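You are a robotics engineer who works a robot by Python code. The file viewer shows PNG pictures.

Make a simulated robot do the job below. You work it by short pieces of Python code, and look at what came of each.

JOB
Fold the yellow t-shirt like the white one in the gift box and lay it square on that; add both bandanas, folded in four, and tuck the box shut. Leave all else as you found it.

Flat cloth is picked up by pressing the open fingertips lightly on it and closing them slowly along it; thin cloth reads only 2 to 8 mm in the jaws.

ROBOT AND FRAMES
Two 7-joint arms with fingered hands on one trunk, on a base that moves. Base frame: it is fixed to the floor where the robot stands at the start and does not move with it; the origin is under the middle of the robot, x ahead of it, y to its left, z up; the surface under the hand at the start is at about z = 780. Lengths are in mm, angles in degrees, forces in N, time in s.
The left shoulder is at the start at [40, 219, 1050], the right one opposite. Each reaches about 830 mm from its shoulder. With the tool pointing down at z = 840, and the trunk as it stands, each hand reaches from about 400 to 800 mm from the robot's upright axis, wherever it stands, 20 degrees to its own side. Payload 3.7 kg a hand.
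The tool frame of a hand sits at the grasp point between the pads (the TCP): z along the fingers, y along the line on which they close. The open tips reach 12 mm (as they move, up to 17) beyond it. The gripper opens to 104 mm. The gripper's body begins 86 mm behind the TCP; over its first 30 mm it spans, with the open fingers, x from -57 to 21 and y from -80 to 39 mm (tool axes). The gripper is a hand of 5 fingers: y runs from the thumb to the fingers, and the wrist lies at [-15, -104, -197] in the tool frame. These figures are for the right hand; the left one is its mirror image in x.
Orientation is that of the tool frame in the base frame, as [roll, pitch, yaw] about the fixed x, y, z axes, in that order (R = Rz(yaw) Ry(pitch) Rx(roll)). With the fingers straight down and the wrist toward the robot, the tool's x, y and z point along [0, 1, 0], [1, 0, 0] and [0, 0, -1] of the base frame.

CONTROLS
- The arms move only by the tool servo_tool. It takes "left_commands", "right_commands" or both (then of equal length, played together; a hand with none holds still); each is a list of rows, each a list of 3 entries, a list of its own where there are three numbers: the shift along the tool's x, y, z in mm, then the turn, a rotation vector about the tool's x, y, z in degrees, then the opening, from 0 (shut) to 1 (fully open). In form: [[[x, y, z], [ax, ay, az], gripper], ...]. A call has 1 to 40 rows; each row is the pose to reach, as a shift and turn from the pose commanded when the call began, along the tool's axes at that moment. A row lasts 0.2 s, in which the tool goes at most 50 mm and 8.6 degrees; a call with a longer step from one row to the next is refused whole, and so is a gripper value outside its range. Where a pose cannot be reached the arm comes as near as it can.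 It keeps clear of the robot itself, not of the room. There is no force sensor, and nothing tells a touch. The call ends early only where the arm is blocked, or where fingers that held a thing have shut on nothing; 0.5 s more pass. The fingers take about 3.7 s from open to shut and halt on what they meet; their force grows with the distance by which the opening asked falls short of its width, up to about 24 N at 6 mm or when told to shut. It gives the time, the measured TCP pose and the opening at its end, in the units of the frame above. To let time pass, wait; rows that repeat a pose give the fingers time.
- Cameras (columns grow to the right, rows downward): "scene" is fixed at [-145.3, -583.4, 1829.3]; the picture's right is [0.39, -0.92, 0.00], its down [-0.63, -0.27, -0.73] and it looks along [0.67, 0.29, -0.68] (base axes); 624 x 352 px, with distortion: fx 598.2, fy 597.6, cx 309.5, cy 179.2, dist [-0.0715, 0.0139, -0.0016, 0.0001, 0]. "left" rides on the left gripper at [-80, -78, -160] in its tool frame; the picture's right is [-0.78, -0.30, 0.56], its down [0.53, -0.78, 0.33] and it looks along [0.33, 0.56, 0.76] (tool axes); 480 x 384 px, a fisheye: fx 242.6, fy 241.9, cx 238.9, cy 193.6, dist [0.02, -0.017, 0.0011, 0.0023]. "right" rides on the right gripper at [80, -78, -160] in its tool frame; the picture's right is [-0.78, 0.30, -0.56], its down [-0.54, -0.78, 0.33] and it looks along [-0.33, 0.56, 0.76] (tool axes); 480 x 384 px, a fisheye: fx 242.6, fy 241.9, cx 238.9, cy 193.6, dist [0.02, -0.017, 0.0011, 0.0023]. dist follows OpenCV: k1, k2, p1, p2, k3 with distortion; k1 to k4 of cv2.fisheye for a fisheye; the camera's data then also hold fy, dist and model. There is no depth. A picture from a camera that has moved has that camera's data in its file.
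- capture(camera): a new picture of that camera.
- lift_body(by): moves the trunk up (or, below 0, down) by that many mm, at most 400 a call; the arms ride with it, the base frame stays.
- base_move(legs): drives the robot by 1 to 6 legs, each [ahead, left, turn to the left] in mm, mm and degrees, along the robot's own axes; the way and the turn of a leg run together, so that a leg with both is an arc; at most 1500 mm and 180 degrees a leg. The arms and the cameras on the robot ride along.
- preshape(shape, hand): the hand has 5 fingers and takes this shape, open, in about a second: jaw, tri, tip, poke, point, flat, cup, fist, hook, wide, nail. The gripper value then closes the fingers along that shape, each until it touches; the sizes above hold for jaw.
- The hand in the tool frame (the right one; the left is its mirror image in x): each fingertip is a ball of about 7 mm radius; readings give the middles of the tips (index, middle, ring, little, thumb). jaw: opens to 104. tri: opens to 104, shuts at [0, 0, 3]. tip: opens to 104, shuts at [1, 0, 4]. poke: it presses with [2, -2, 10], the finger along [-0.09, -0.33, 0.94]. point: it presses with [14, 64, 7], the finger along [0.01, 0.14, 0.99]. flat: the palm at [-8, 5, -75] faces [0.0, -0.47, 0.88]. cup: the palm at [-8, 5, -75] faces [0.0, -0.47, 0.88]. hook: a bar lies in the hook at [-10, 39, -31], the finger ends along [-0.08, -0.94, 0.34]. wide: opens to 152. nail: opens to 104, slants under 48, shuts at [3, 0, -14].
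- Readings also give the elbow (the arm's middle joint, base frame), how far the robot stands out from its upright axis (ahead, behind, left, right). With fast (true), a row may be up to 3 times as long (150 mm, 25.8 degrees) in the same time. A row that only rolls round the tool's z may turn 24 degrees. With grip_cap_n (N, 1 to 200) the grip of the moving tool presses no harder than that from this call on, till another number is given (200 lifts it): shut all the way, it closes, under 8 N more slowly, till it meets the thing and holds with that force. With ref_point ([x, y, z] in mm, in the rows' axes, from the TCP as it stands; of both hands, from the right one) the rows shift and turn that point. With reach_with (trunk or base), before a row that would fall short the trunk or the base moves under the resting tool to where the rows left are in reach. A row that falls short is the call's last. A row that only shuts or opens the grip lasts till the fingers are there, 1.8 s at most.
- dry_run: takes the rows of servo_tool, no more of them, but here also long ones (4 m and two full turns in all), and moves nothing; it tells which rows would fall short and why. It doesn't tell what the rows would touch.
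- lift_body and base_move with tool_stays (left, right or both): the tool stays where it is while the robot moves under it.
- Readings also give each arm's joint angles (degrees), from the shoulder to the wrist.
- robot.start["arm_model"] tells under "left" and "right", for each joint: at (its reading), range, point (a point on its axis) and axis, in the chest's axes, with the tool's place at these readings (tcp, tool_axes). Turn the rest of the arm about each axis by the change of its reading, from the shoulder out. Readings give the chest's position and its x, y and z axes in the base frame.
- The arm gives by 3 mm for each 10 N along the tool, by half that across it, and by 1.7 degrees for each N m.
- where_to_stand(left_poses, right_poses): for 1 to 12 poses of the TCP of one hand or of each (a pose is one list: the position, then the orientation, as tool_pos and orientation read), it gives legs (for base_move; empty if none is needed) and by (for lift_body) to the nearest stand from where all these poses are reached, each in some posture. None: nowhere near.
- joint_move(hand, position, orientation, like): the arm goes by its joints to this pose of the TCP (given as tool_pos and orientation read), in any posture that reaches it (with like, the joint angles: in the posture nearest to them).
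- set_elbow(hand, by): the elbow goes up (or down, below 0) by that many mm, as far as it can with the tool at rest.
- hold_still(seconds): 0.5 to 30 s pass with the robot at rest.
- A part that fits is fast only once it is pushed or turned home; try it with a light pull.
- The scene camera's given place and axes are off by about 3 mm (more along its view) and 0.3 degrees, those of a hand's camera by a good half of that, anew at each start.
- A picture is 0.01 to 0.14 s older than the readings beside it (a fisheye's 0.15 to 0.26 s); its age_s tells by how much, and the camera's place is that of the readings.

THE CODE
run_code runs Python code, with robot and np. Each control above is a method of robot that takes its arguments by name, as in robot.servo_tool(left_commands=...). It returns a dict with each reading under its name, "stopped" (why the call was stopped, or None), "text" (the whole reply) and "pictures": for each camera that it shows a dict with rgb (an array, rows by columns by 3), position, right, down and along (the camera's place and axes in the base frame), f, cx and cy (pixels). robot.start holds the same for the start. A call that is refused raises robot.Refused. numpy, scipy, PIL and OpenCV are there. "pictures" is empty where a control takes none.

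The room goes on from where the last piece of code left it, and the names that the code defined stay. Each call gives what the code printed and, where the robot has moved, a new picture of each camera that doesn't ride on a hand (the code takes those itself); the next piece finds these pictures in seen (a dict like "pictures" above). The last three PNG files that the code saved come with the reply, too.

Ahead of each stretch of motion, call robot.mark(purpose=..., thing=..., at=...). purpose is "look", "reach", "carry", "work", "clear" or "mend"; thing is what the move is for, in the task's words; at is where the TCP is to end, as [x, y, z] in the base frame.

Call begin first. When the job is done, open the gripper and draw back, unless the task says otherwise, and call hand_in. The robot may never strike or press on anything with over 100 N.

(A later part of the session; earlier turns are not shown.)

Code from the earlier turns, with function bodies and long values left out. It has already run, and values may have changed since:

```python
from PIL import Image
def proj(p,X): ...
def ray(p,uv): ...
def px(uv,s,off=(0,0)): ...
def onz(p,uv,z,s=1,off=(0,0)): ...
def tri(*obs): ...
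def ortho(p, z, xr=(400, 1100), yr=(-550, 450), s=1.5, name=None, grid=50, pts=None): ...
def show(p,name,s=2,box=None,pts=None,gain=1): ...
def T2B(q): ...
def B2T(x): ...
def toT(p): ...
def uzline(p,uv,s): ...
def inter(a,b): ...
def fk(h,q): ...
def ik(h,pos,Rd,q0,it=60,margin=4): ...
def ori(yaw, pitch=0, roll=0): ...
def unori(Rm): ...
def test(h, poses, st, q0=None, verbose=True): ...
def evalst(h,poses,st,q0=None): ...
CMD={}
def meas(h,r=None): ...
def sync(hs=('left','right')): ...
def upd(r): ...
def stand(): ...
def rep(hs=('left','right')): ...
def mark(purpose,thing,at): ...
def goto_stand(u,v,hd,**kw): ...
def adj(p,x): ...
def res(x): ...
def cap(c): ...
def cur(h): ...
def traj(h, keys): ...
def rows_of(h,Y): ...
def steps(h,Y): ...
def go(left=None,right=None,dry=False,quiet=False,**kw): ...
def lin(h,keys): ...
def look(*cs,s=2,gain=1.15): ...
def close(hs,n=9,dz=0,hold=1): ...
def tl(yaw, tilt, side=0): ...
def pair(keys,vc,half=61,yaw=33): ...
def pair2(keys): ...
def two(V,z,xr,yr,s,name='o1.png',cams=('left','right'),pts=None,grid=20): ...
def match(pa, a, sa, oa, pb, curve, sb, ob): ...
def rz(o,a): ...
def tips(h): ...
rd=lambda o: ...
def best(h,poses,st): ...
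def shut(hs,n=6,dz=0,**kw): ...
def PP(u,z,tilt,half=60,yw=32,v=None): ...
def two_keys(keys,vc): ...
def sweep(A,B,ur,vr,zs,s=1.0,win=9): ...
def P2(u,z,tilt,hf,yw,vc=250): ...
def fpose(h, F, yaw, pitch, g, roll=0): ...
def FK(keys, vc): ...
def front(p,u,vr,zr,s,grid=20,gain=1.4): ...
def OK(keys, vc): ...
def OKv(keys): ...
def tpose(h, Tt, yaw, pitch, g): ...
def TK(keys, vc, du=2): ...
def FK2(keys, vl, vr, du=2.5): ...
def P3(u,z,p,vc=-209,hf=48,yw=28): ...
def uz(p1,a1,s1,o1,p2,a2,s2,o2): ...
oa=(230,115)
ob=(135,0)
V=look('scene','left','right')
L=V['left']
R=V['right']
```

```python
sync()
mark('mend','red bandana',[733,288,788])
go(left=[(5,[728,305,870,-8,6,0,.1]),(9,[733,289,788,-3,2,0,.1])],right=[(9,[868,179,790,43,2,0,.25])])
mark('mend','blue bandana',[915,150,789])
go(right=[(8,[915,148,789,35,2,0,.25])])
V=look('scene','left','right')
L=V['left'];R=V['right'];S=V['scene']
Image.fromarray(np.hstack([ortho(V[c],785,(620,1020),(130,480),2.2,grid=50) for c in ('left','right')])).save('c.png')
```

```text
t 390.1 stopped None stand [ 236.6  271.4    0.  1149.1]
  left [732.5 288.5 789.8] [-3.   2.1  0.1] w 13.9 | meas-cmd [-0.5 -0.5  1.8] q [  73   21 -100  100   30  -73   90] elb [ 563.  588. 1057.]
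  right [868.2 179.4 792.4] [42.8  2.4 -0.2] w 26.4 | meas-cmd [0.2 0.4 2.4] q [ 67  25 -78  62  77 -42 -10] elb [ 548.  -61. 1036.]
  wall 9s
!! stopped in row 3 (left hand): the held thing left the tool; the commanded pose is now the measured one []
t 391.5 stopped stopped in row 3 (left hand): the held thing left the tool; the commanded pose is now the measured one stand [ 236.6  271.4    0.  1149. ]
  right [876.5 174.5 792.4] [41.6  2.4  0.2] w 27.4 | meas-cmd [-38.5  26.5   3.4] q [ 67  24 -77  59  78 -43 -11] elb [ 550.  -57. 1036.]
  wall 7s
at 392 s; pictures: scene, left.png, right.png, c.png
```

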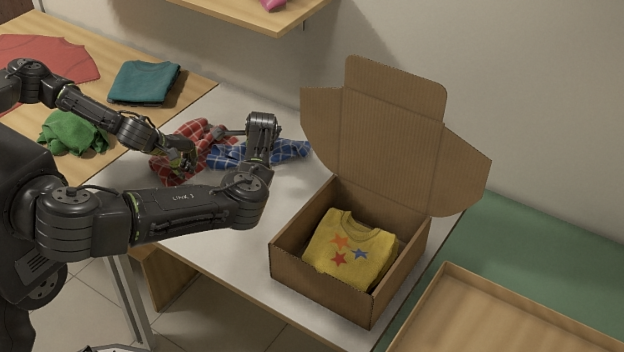

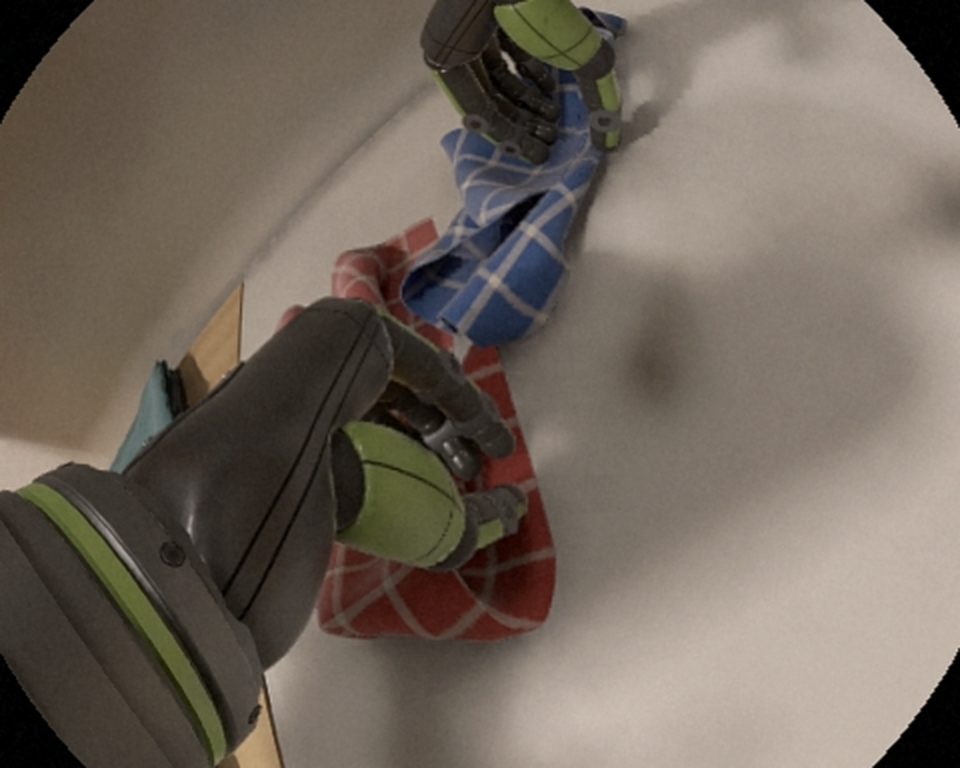

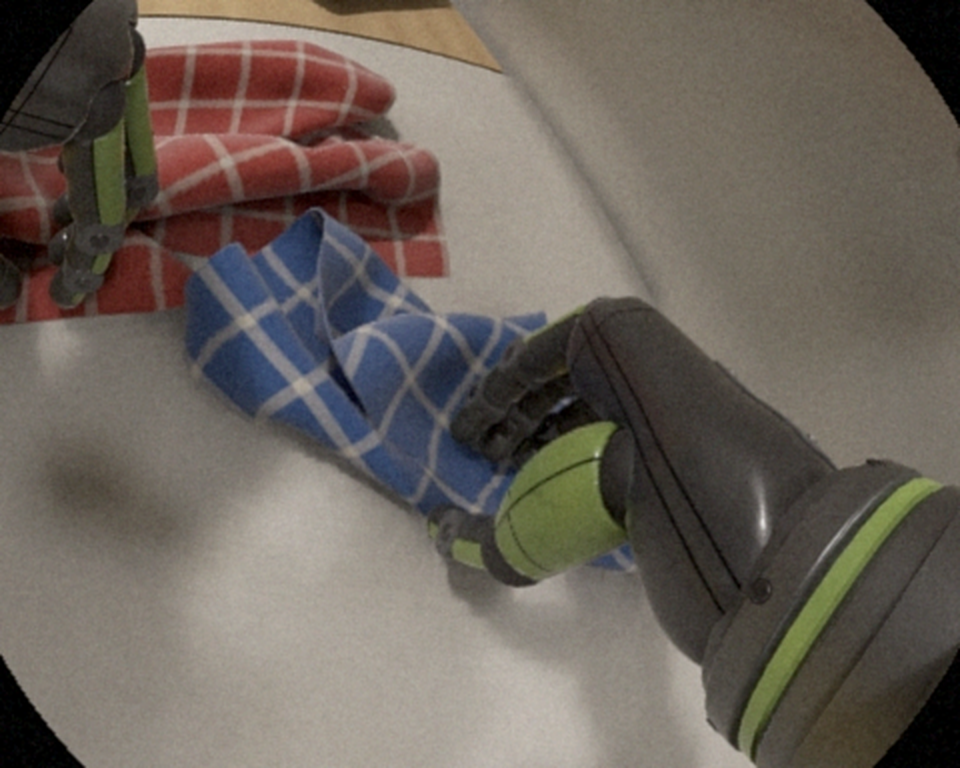

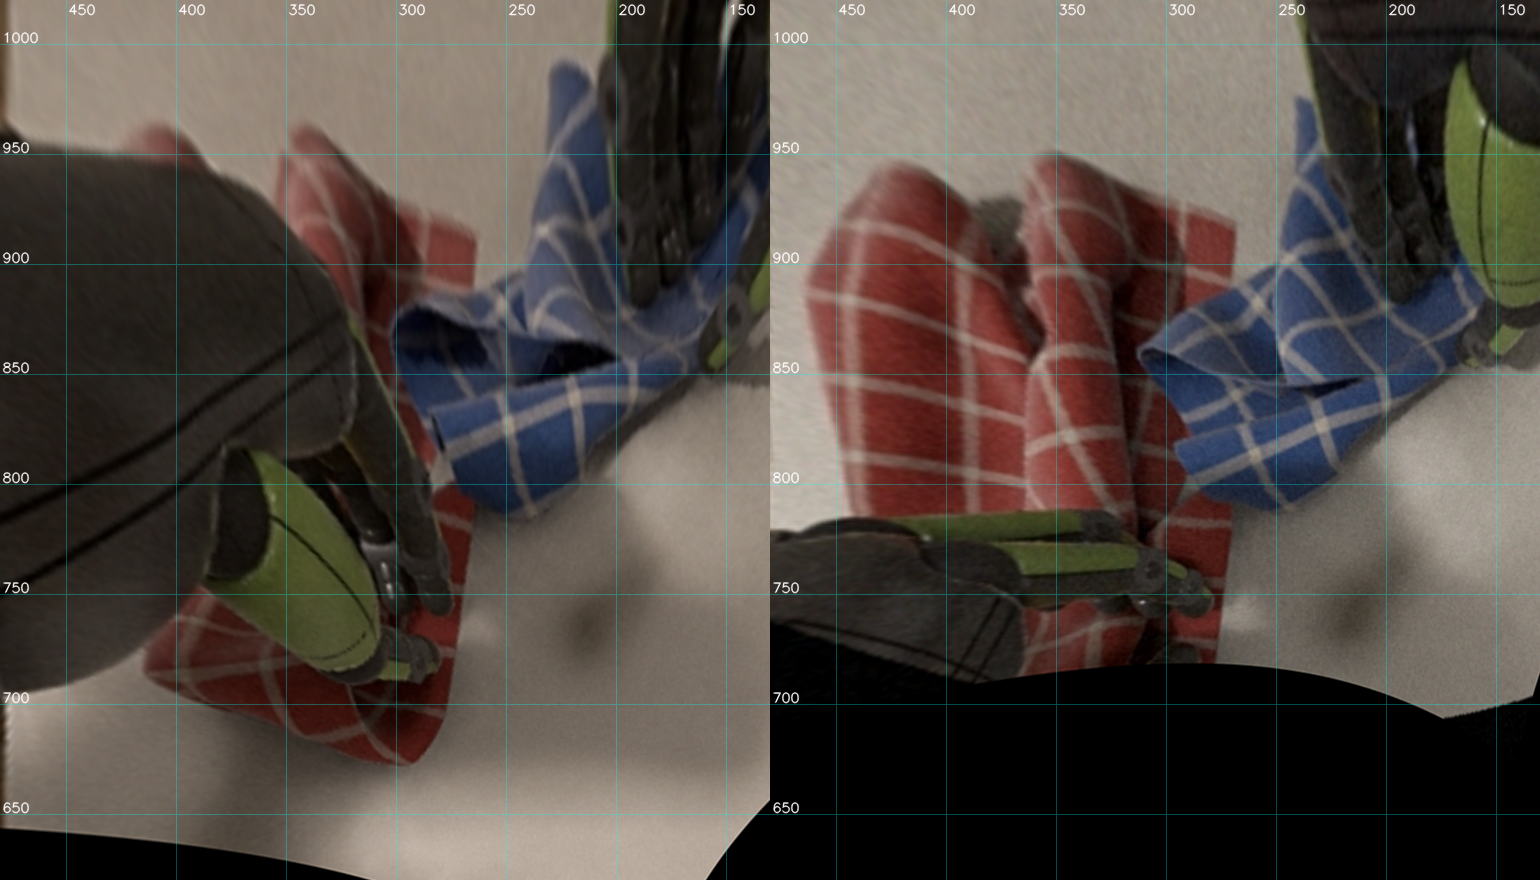

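```python
sync();print(CMD['left'][2],CMD['right'][2])
go(left=[(1,[733,289,787.5,-3,2,0,.12]),(8,[725,291,787.5,-3,2,0,.12])],right=[(1,[877,174,789,41.6,2,0,.25]),(8,[915,148,789,35,2,0,.25])])
V=look('scene','left','right')
L=V['left'];R=V['right'];S=V['scene']
Image.fromarray(np.hstack([ortho(V[c],785,(620,1020),(130,480),2.2,grid=50) for c in ('left','right')])).save('c.png')
```

```text
0.1 0.25
t 393.6 stopped None stand [ 236.6  271.4    0.  1149.1]
  left [726.  290.9 790.5] [-2.9  2.3  0. ] w 10.6 | meas-cmd [ 1.  -0.1  3. ] q [  72   22 -100  102   30  -74   91] elb [ 561.  592. 1056.]
  right [915.3 149.  791.3] [35.4  2.2 -0.2] w 27.7 | meas-cmd [0.3 1.  2.3] q [ 68  19 -75  44  80 -42 -16] elb [ 561.  -30. 1040.]
  wall 12s
at 395 s; pictures: scene, left.png, right.png, c.png
```

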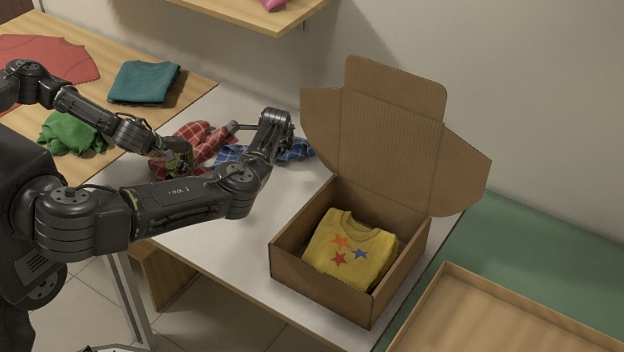

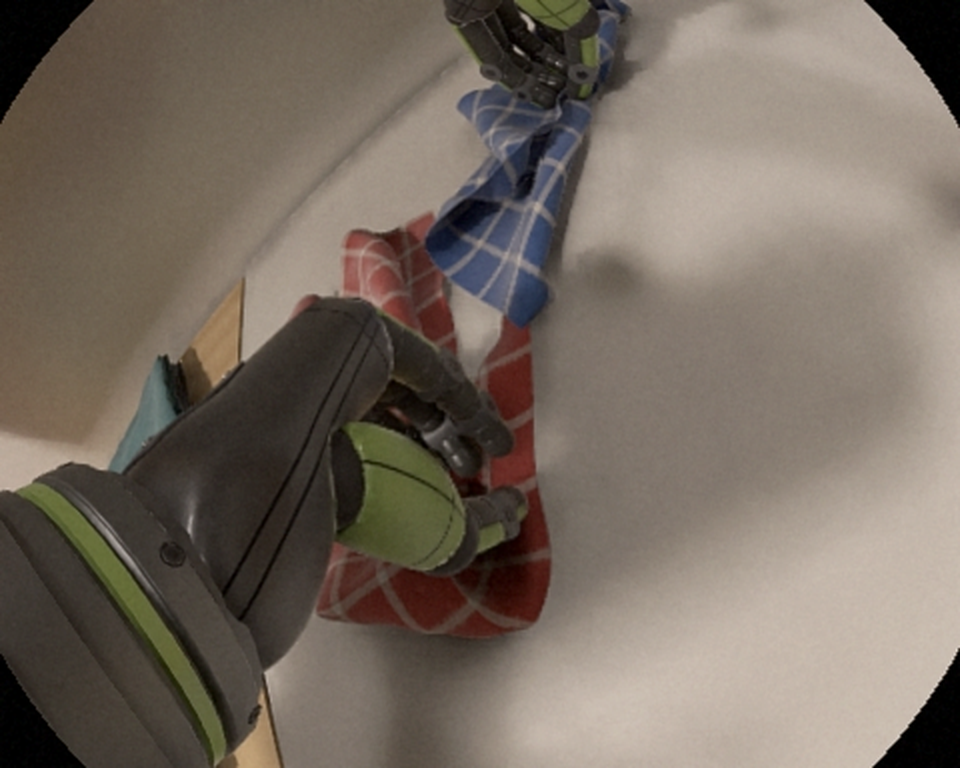

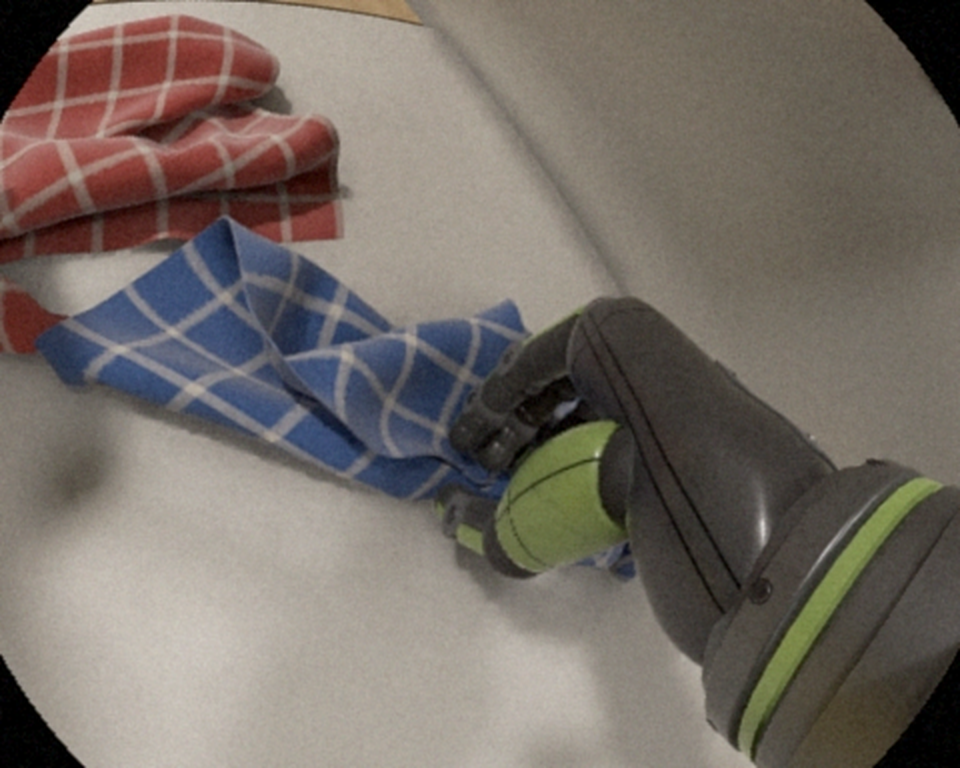

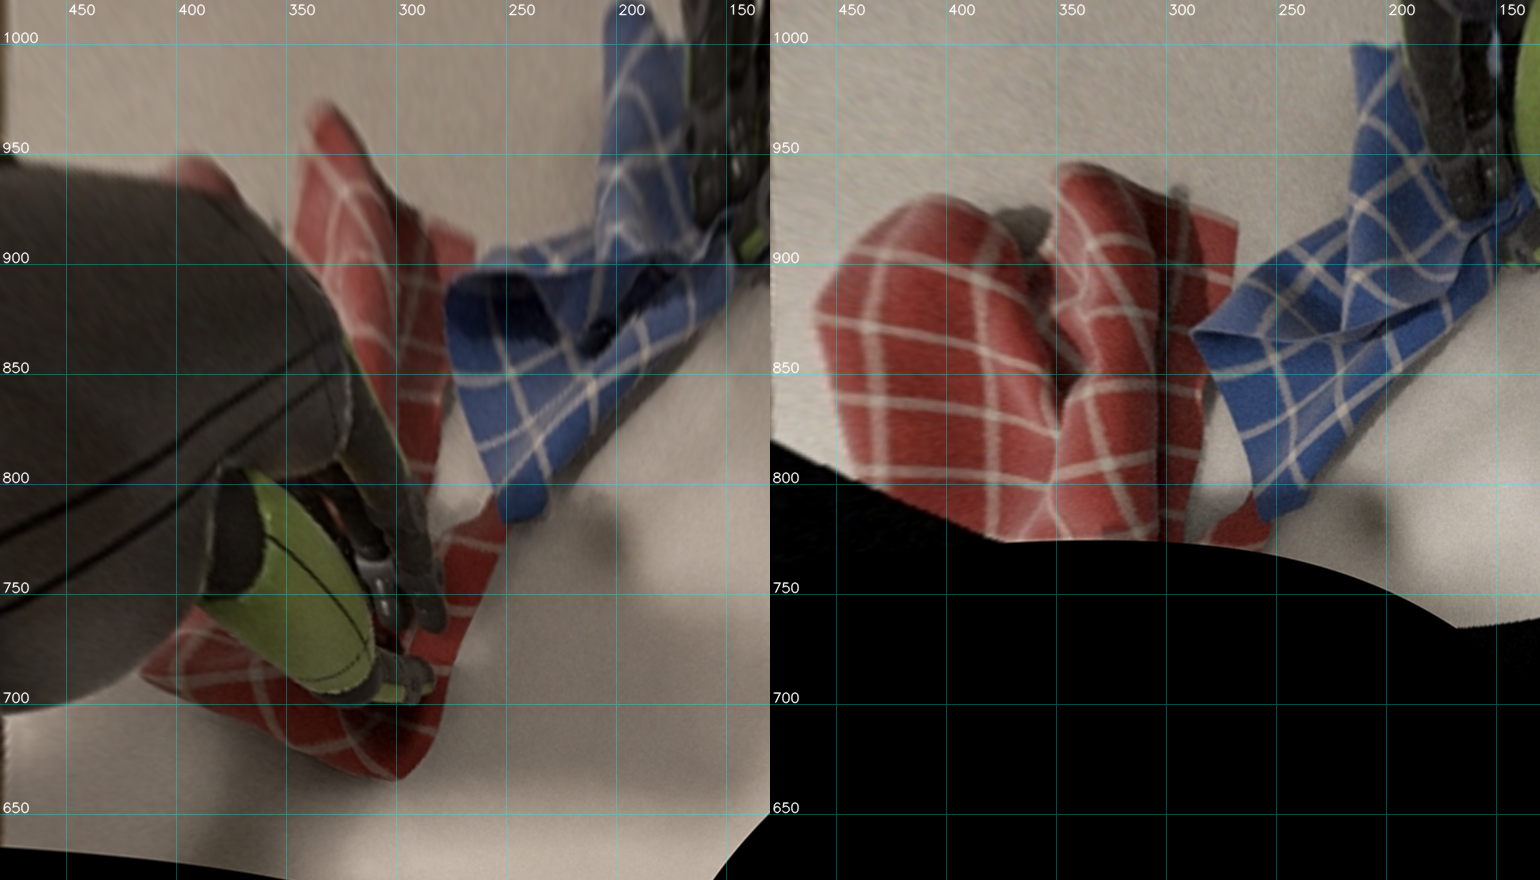

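```python
show(L,'a.png',16,(215,115,300,200),gain=1.7)
show(R,'b.png',16,(0,125,85,210),gain=1.7)
```

```text
at 395 s; pictures: a.png, b.png
```

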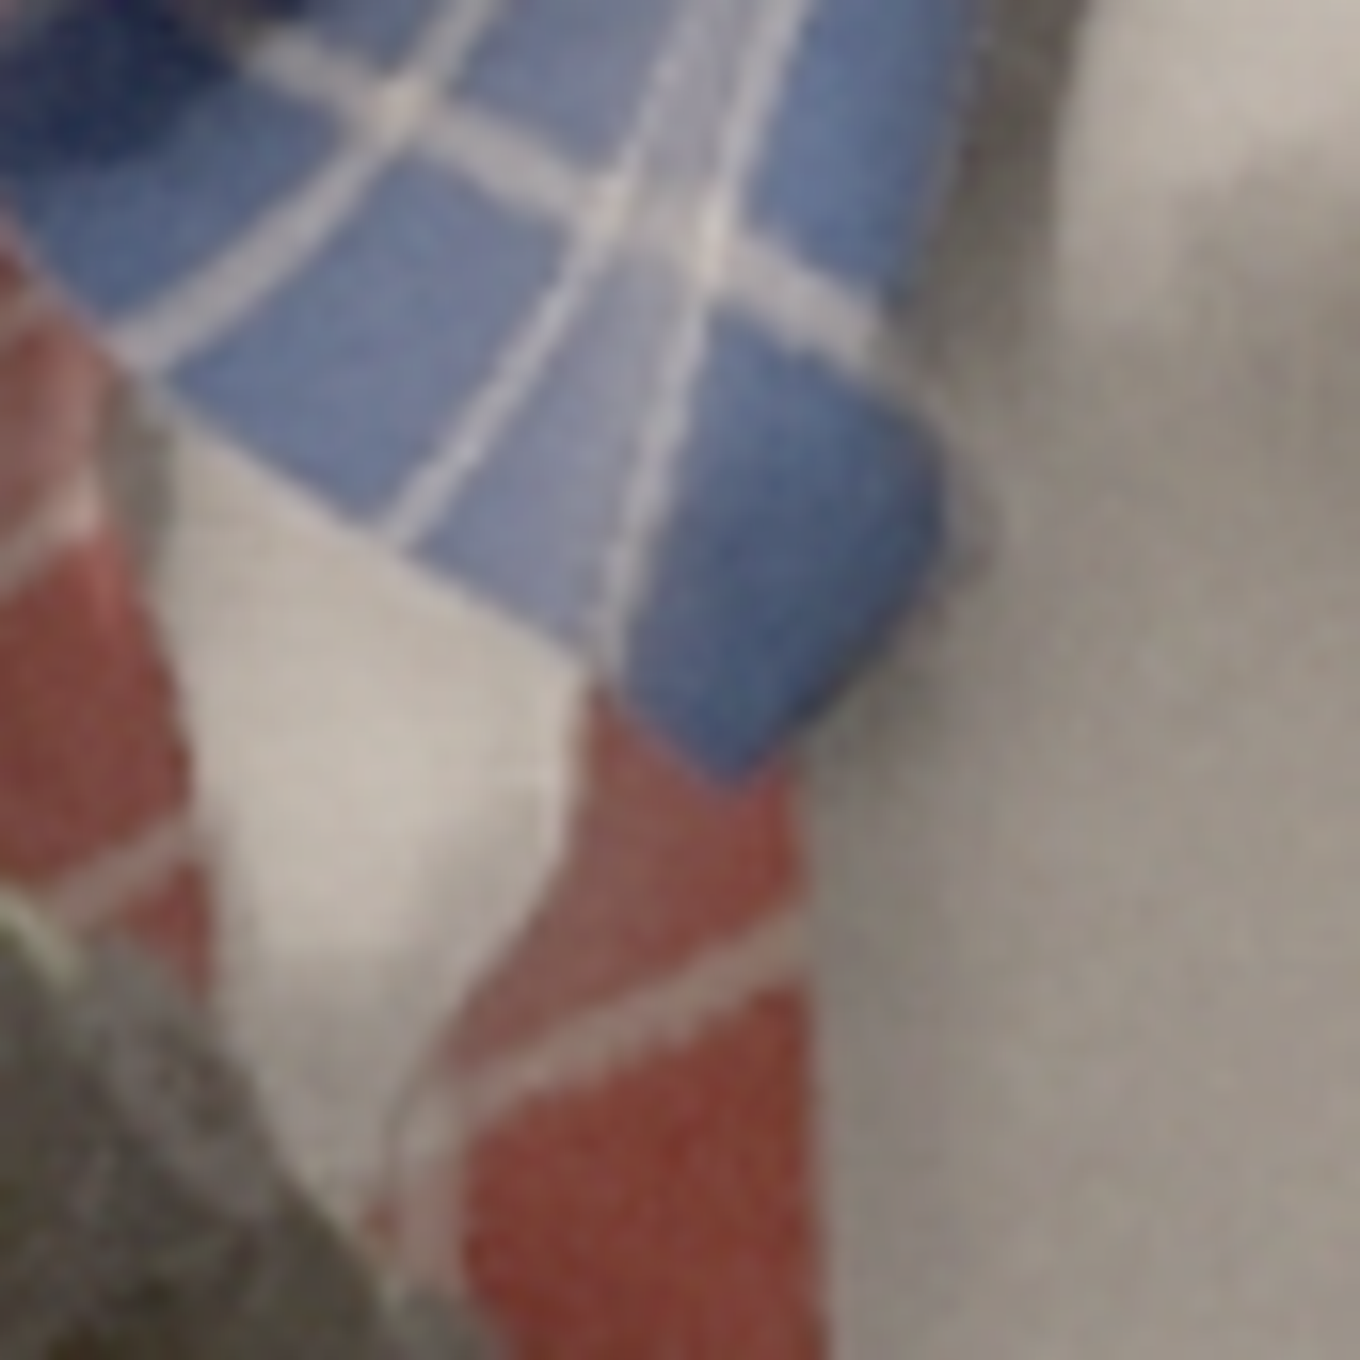

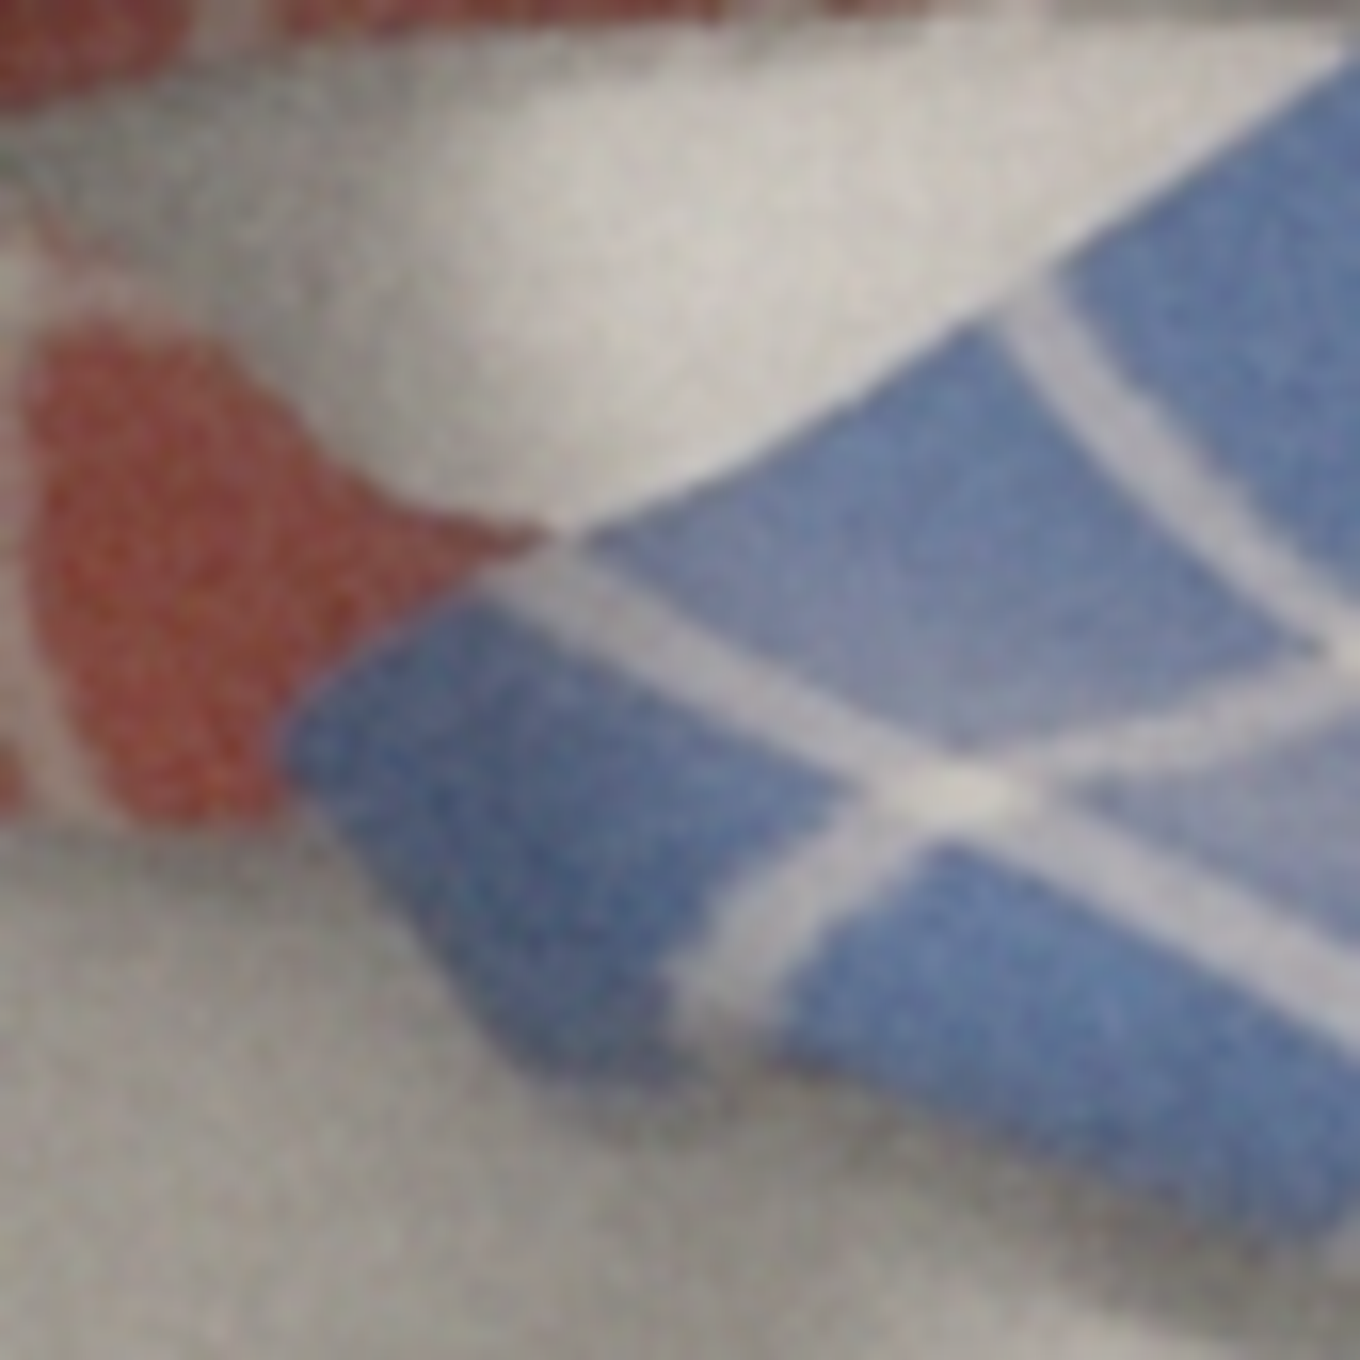

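```python
mark('mend','blue bandana',[930,143,850])
go(left=[(2,[726,291,785,-3,2,0,.12]),(8,[726,291,784,-3,2,0,.12])],right=lin('right',[(1,[914,149,788,35,3,0,.23]),(7,[912,148,788,35,3,0,0]),(8,[912,148,788,35,3,0,0])]),grip_cap_n=14)
go(right=[(6,[926,143,845,33,4,0,0])])
rep(('left',))
V=look('scene','left','right')
```

```text
t 397.0 stopped None stand [ 236.6  271.4    0.  1149.3]
  left [726.5 290.3 790.5] [-2.9  2.1 -0.1] w 12.2 | meas-cmd [ 0.5 -0.7  6.5] q [  72   22 -100  101   30  -74   91] elb [ 562.  591. 1056.]
  right [912.7 147.8 790.9] [35.1  3.1 -0.1] w 10.9 | meas-cmd [ 0.7 -0.2  2.9] q [ 67  20 -75  47  79 -41 -14] elb [ 558.  -37. 1038.]
  wall 15s
t 398.7 stopped None stand [ 236.6  271.4    0.  1149. ]
  right [925.7 143.8 844.2] [33.3  3.9  0.1] w 8.6 | meas-cmd [-0.3  0.8 -0.8] q [ 72  22 -73  50  77 -46 -10] elb [ 564.  -45. 1061.]
  wall 10s
t 398.7 stopped None stand [ 236.6  271.4    0.  1149. ]
  left [727.6 290.7 788.2] [-2.9  2.4 -0.1] w 13.2 | meas-cmd [ 1.6 -0.3  4.2] q [  72   22 -100  101   29  -74   91] elb [ 561.  592. 1054.]
at 399 s; pictures: scene, scene_z.png, left.png, right.png
```

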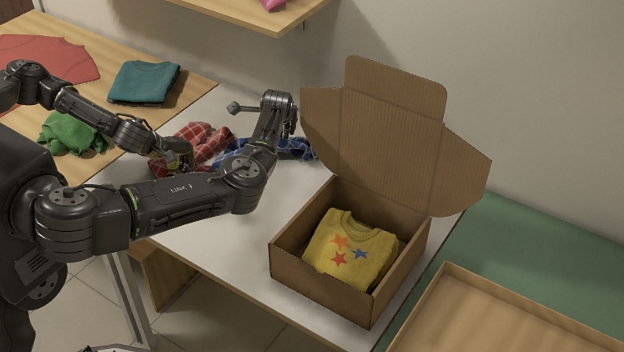

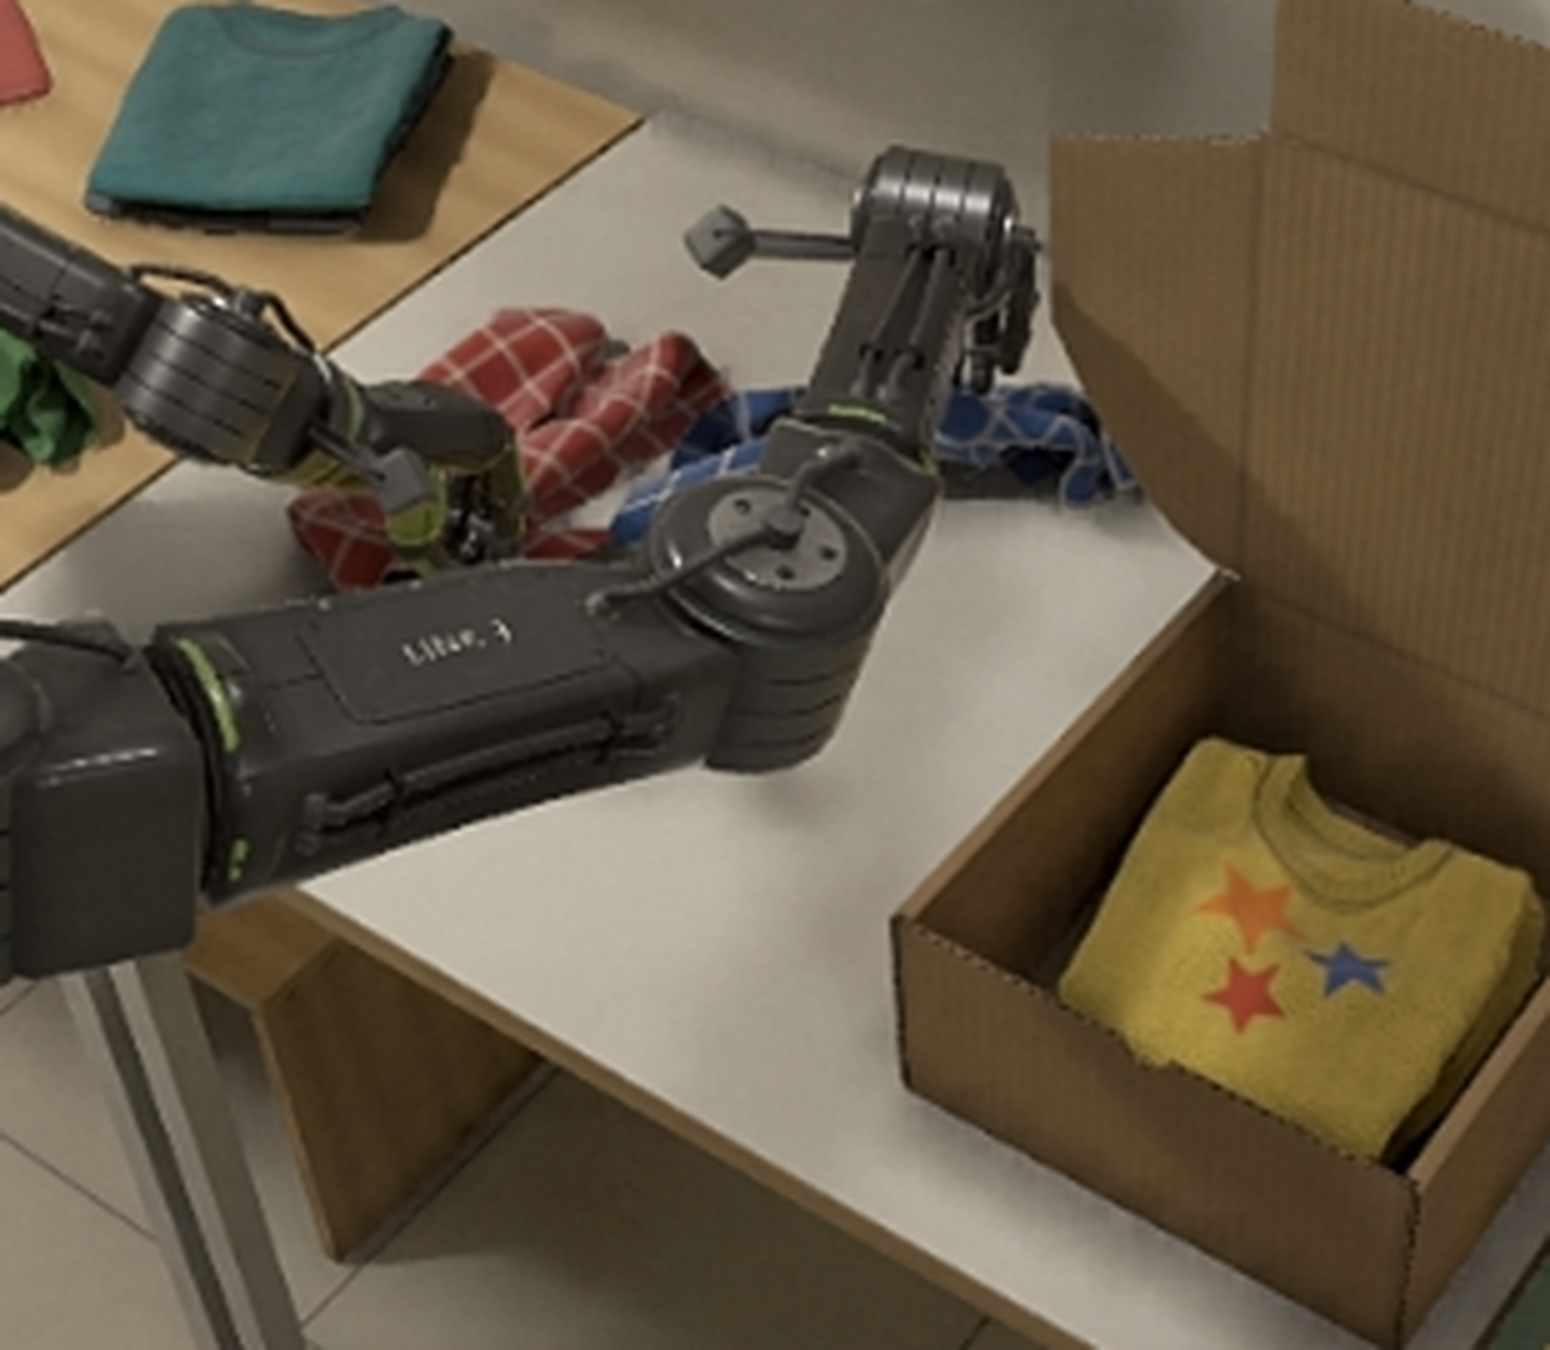

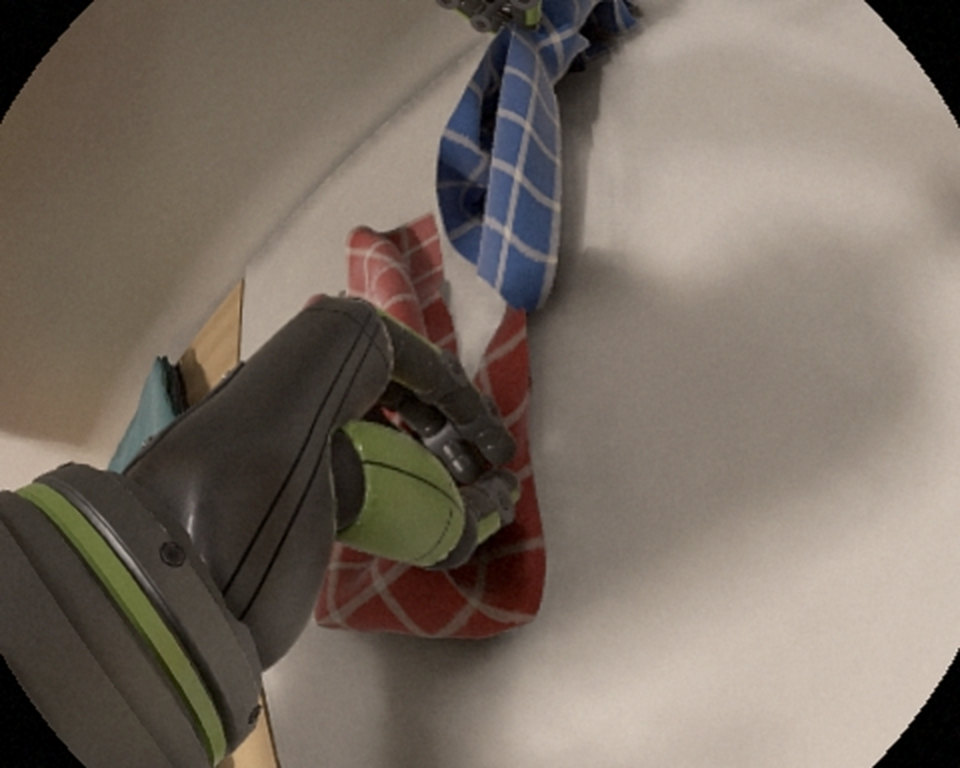

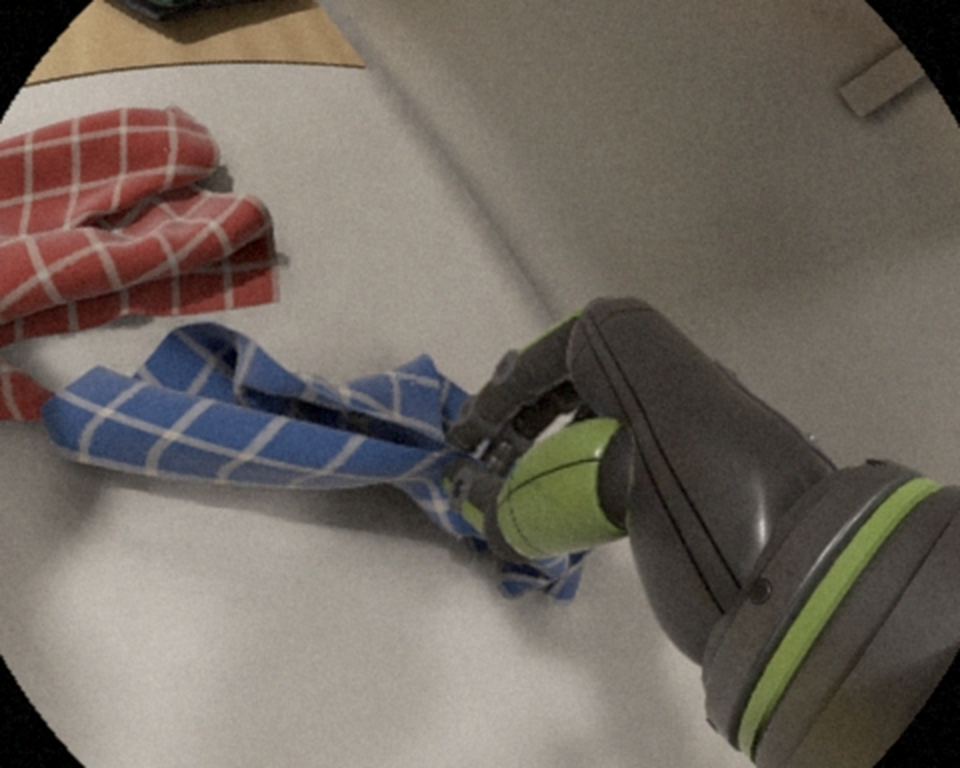

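```python
V=look('scene','left','right')
rep()
print(stand())
print(CMD)
```

```text
t 398.7 stopped None stand [ 236.6  271.4    0.  1149. ]
  left [727.6 290.7 788.2] [-2.9  2.4 -0.1] w 13.2 | meas-cmd [ 1.6 -0.3  4.2] q [  72   22 -100  101   29  -74   91] elb [ 561.  592. 1054.]
  right [925.7 143.8 844.2] [33.3  3.9  0.1] w 8.6 | meas-cmd [-0.3  0.8 -0.8] q [ 72  22 -73  50  77 -46 -10] elb [ 564.  -45. 1061.]
(np.float64(236.61012237119826), np.float64(271.36276456339147), 0.0, 1149.0)
{'left': (array([726., 291., 784.]), array([[ 0.05233596,  0.9980212 ,  0.03485167],
       [ 0.99862953, -0.05230407, -0.0018265 ],
       [ 0.        ,  0.0348995 , -0.99939083]]), np.float64(0.12)), 'right': (array([926., 143., 845.]), array([[-0.54463904,  0.83662761,  0.0585027 ],
       [ 0.83867057,  0.54331232,  0.0379921 ],
       [ 0.        ,  0.06975647, -0.99756405]]), np.float64(0.0))}
at 399 s; pictures: scene_z.png, left.png, right.png
```

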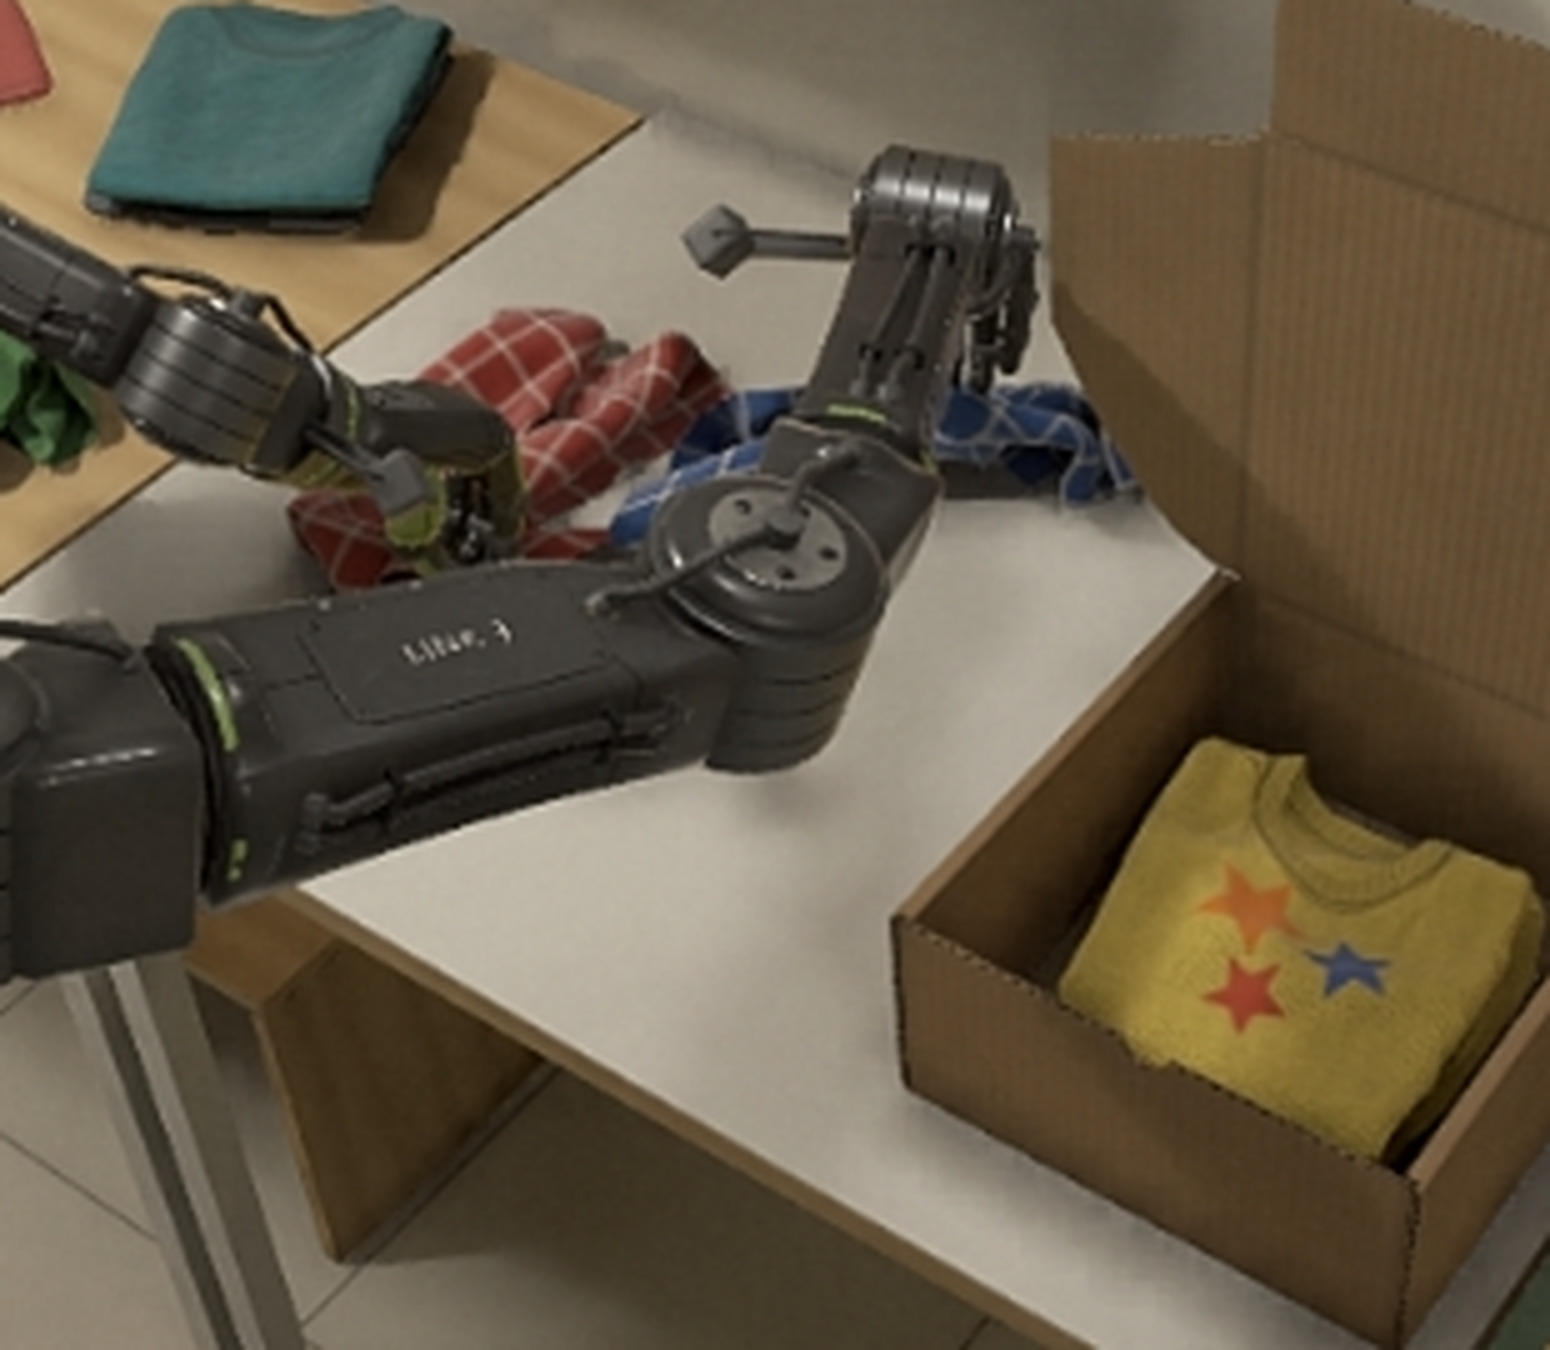

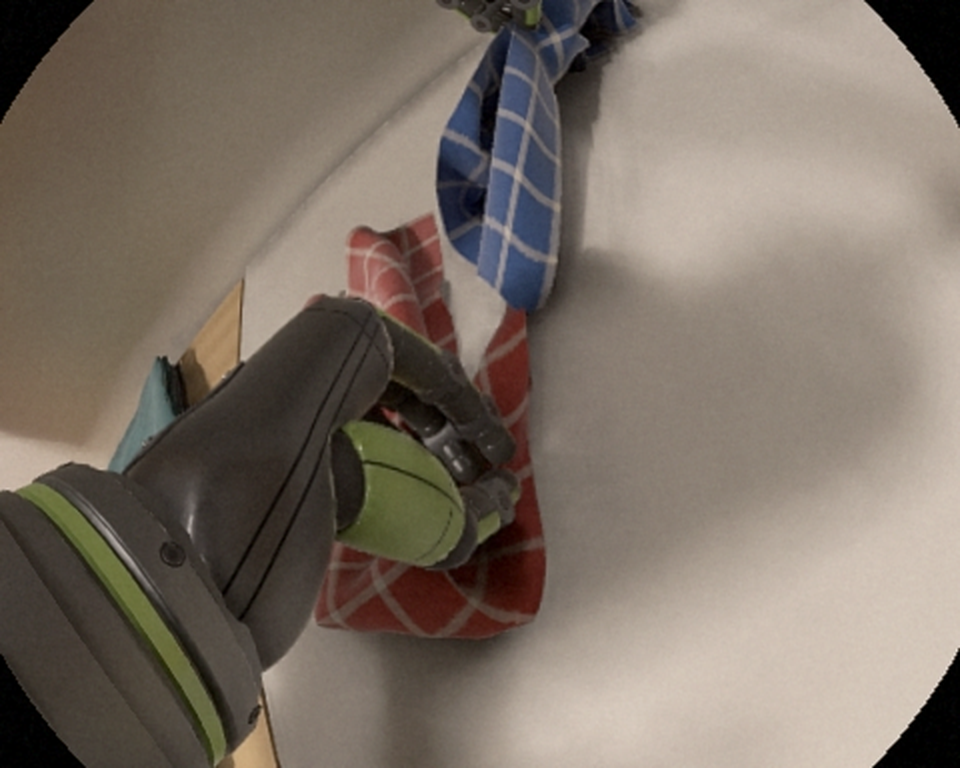

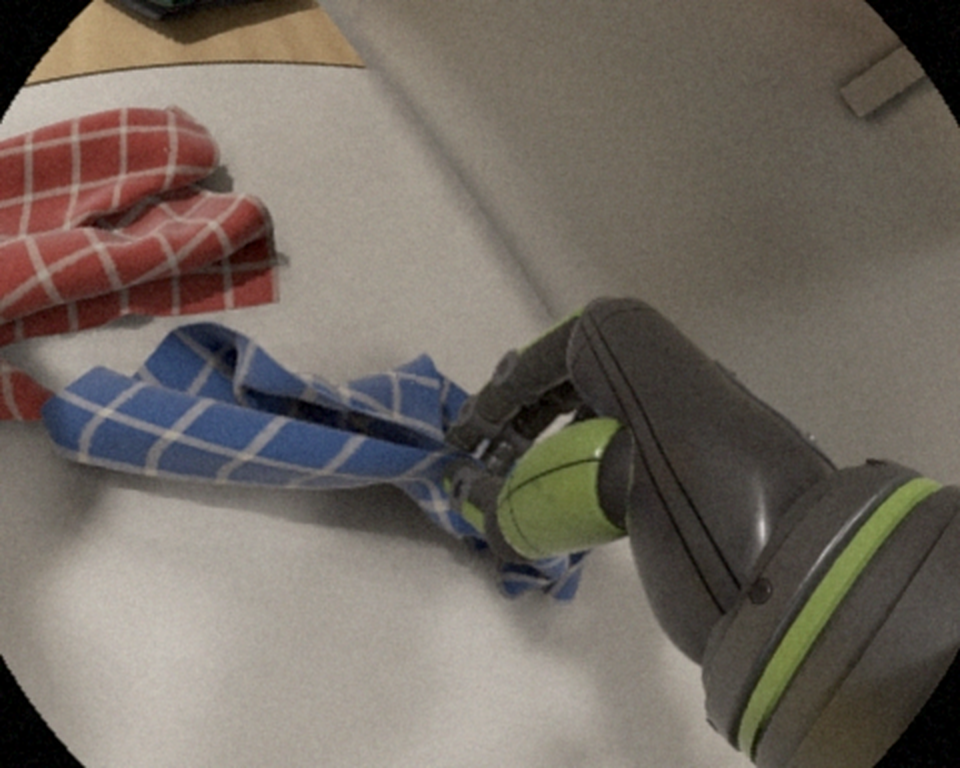

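```python
show(V['left'],'a.png',s=8,box=(210,100,310,220),gain=1.3)
show(V['right'],'b.png',s=8,box=(0,140,130,260),gain=1.3)
two(V,795,(640,1040),(40,460),2,name='o1.png')
```

```text
at 399 s; pictures: a.png, b.png, o1.png
```

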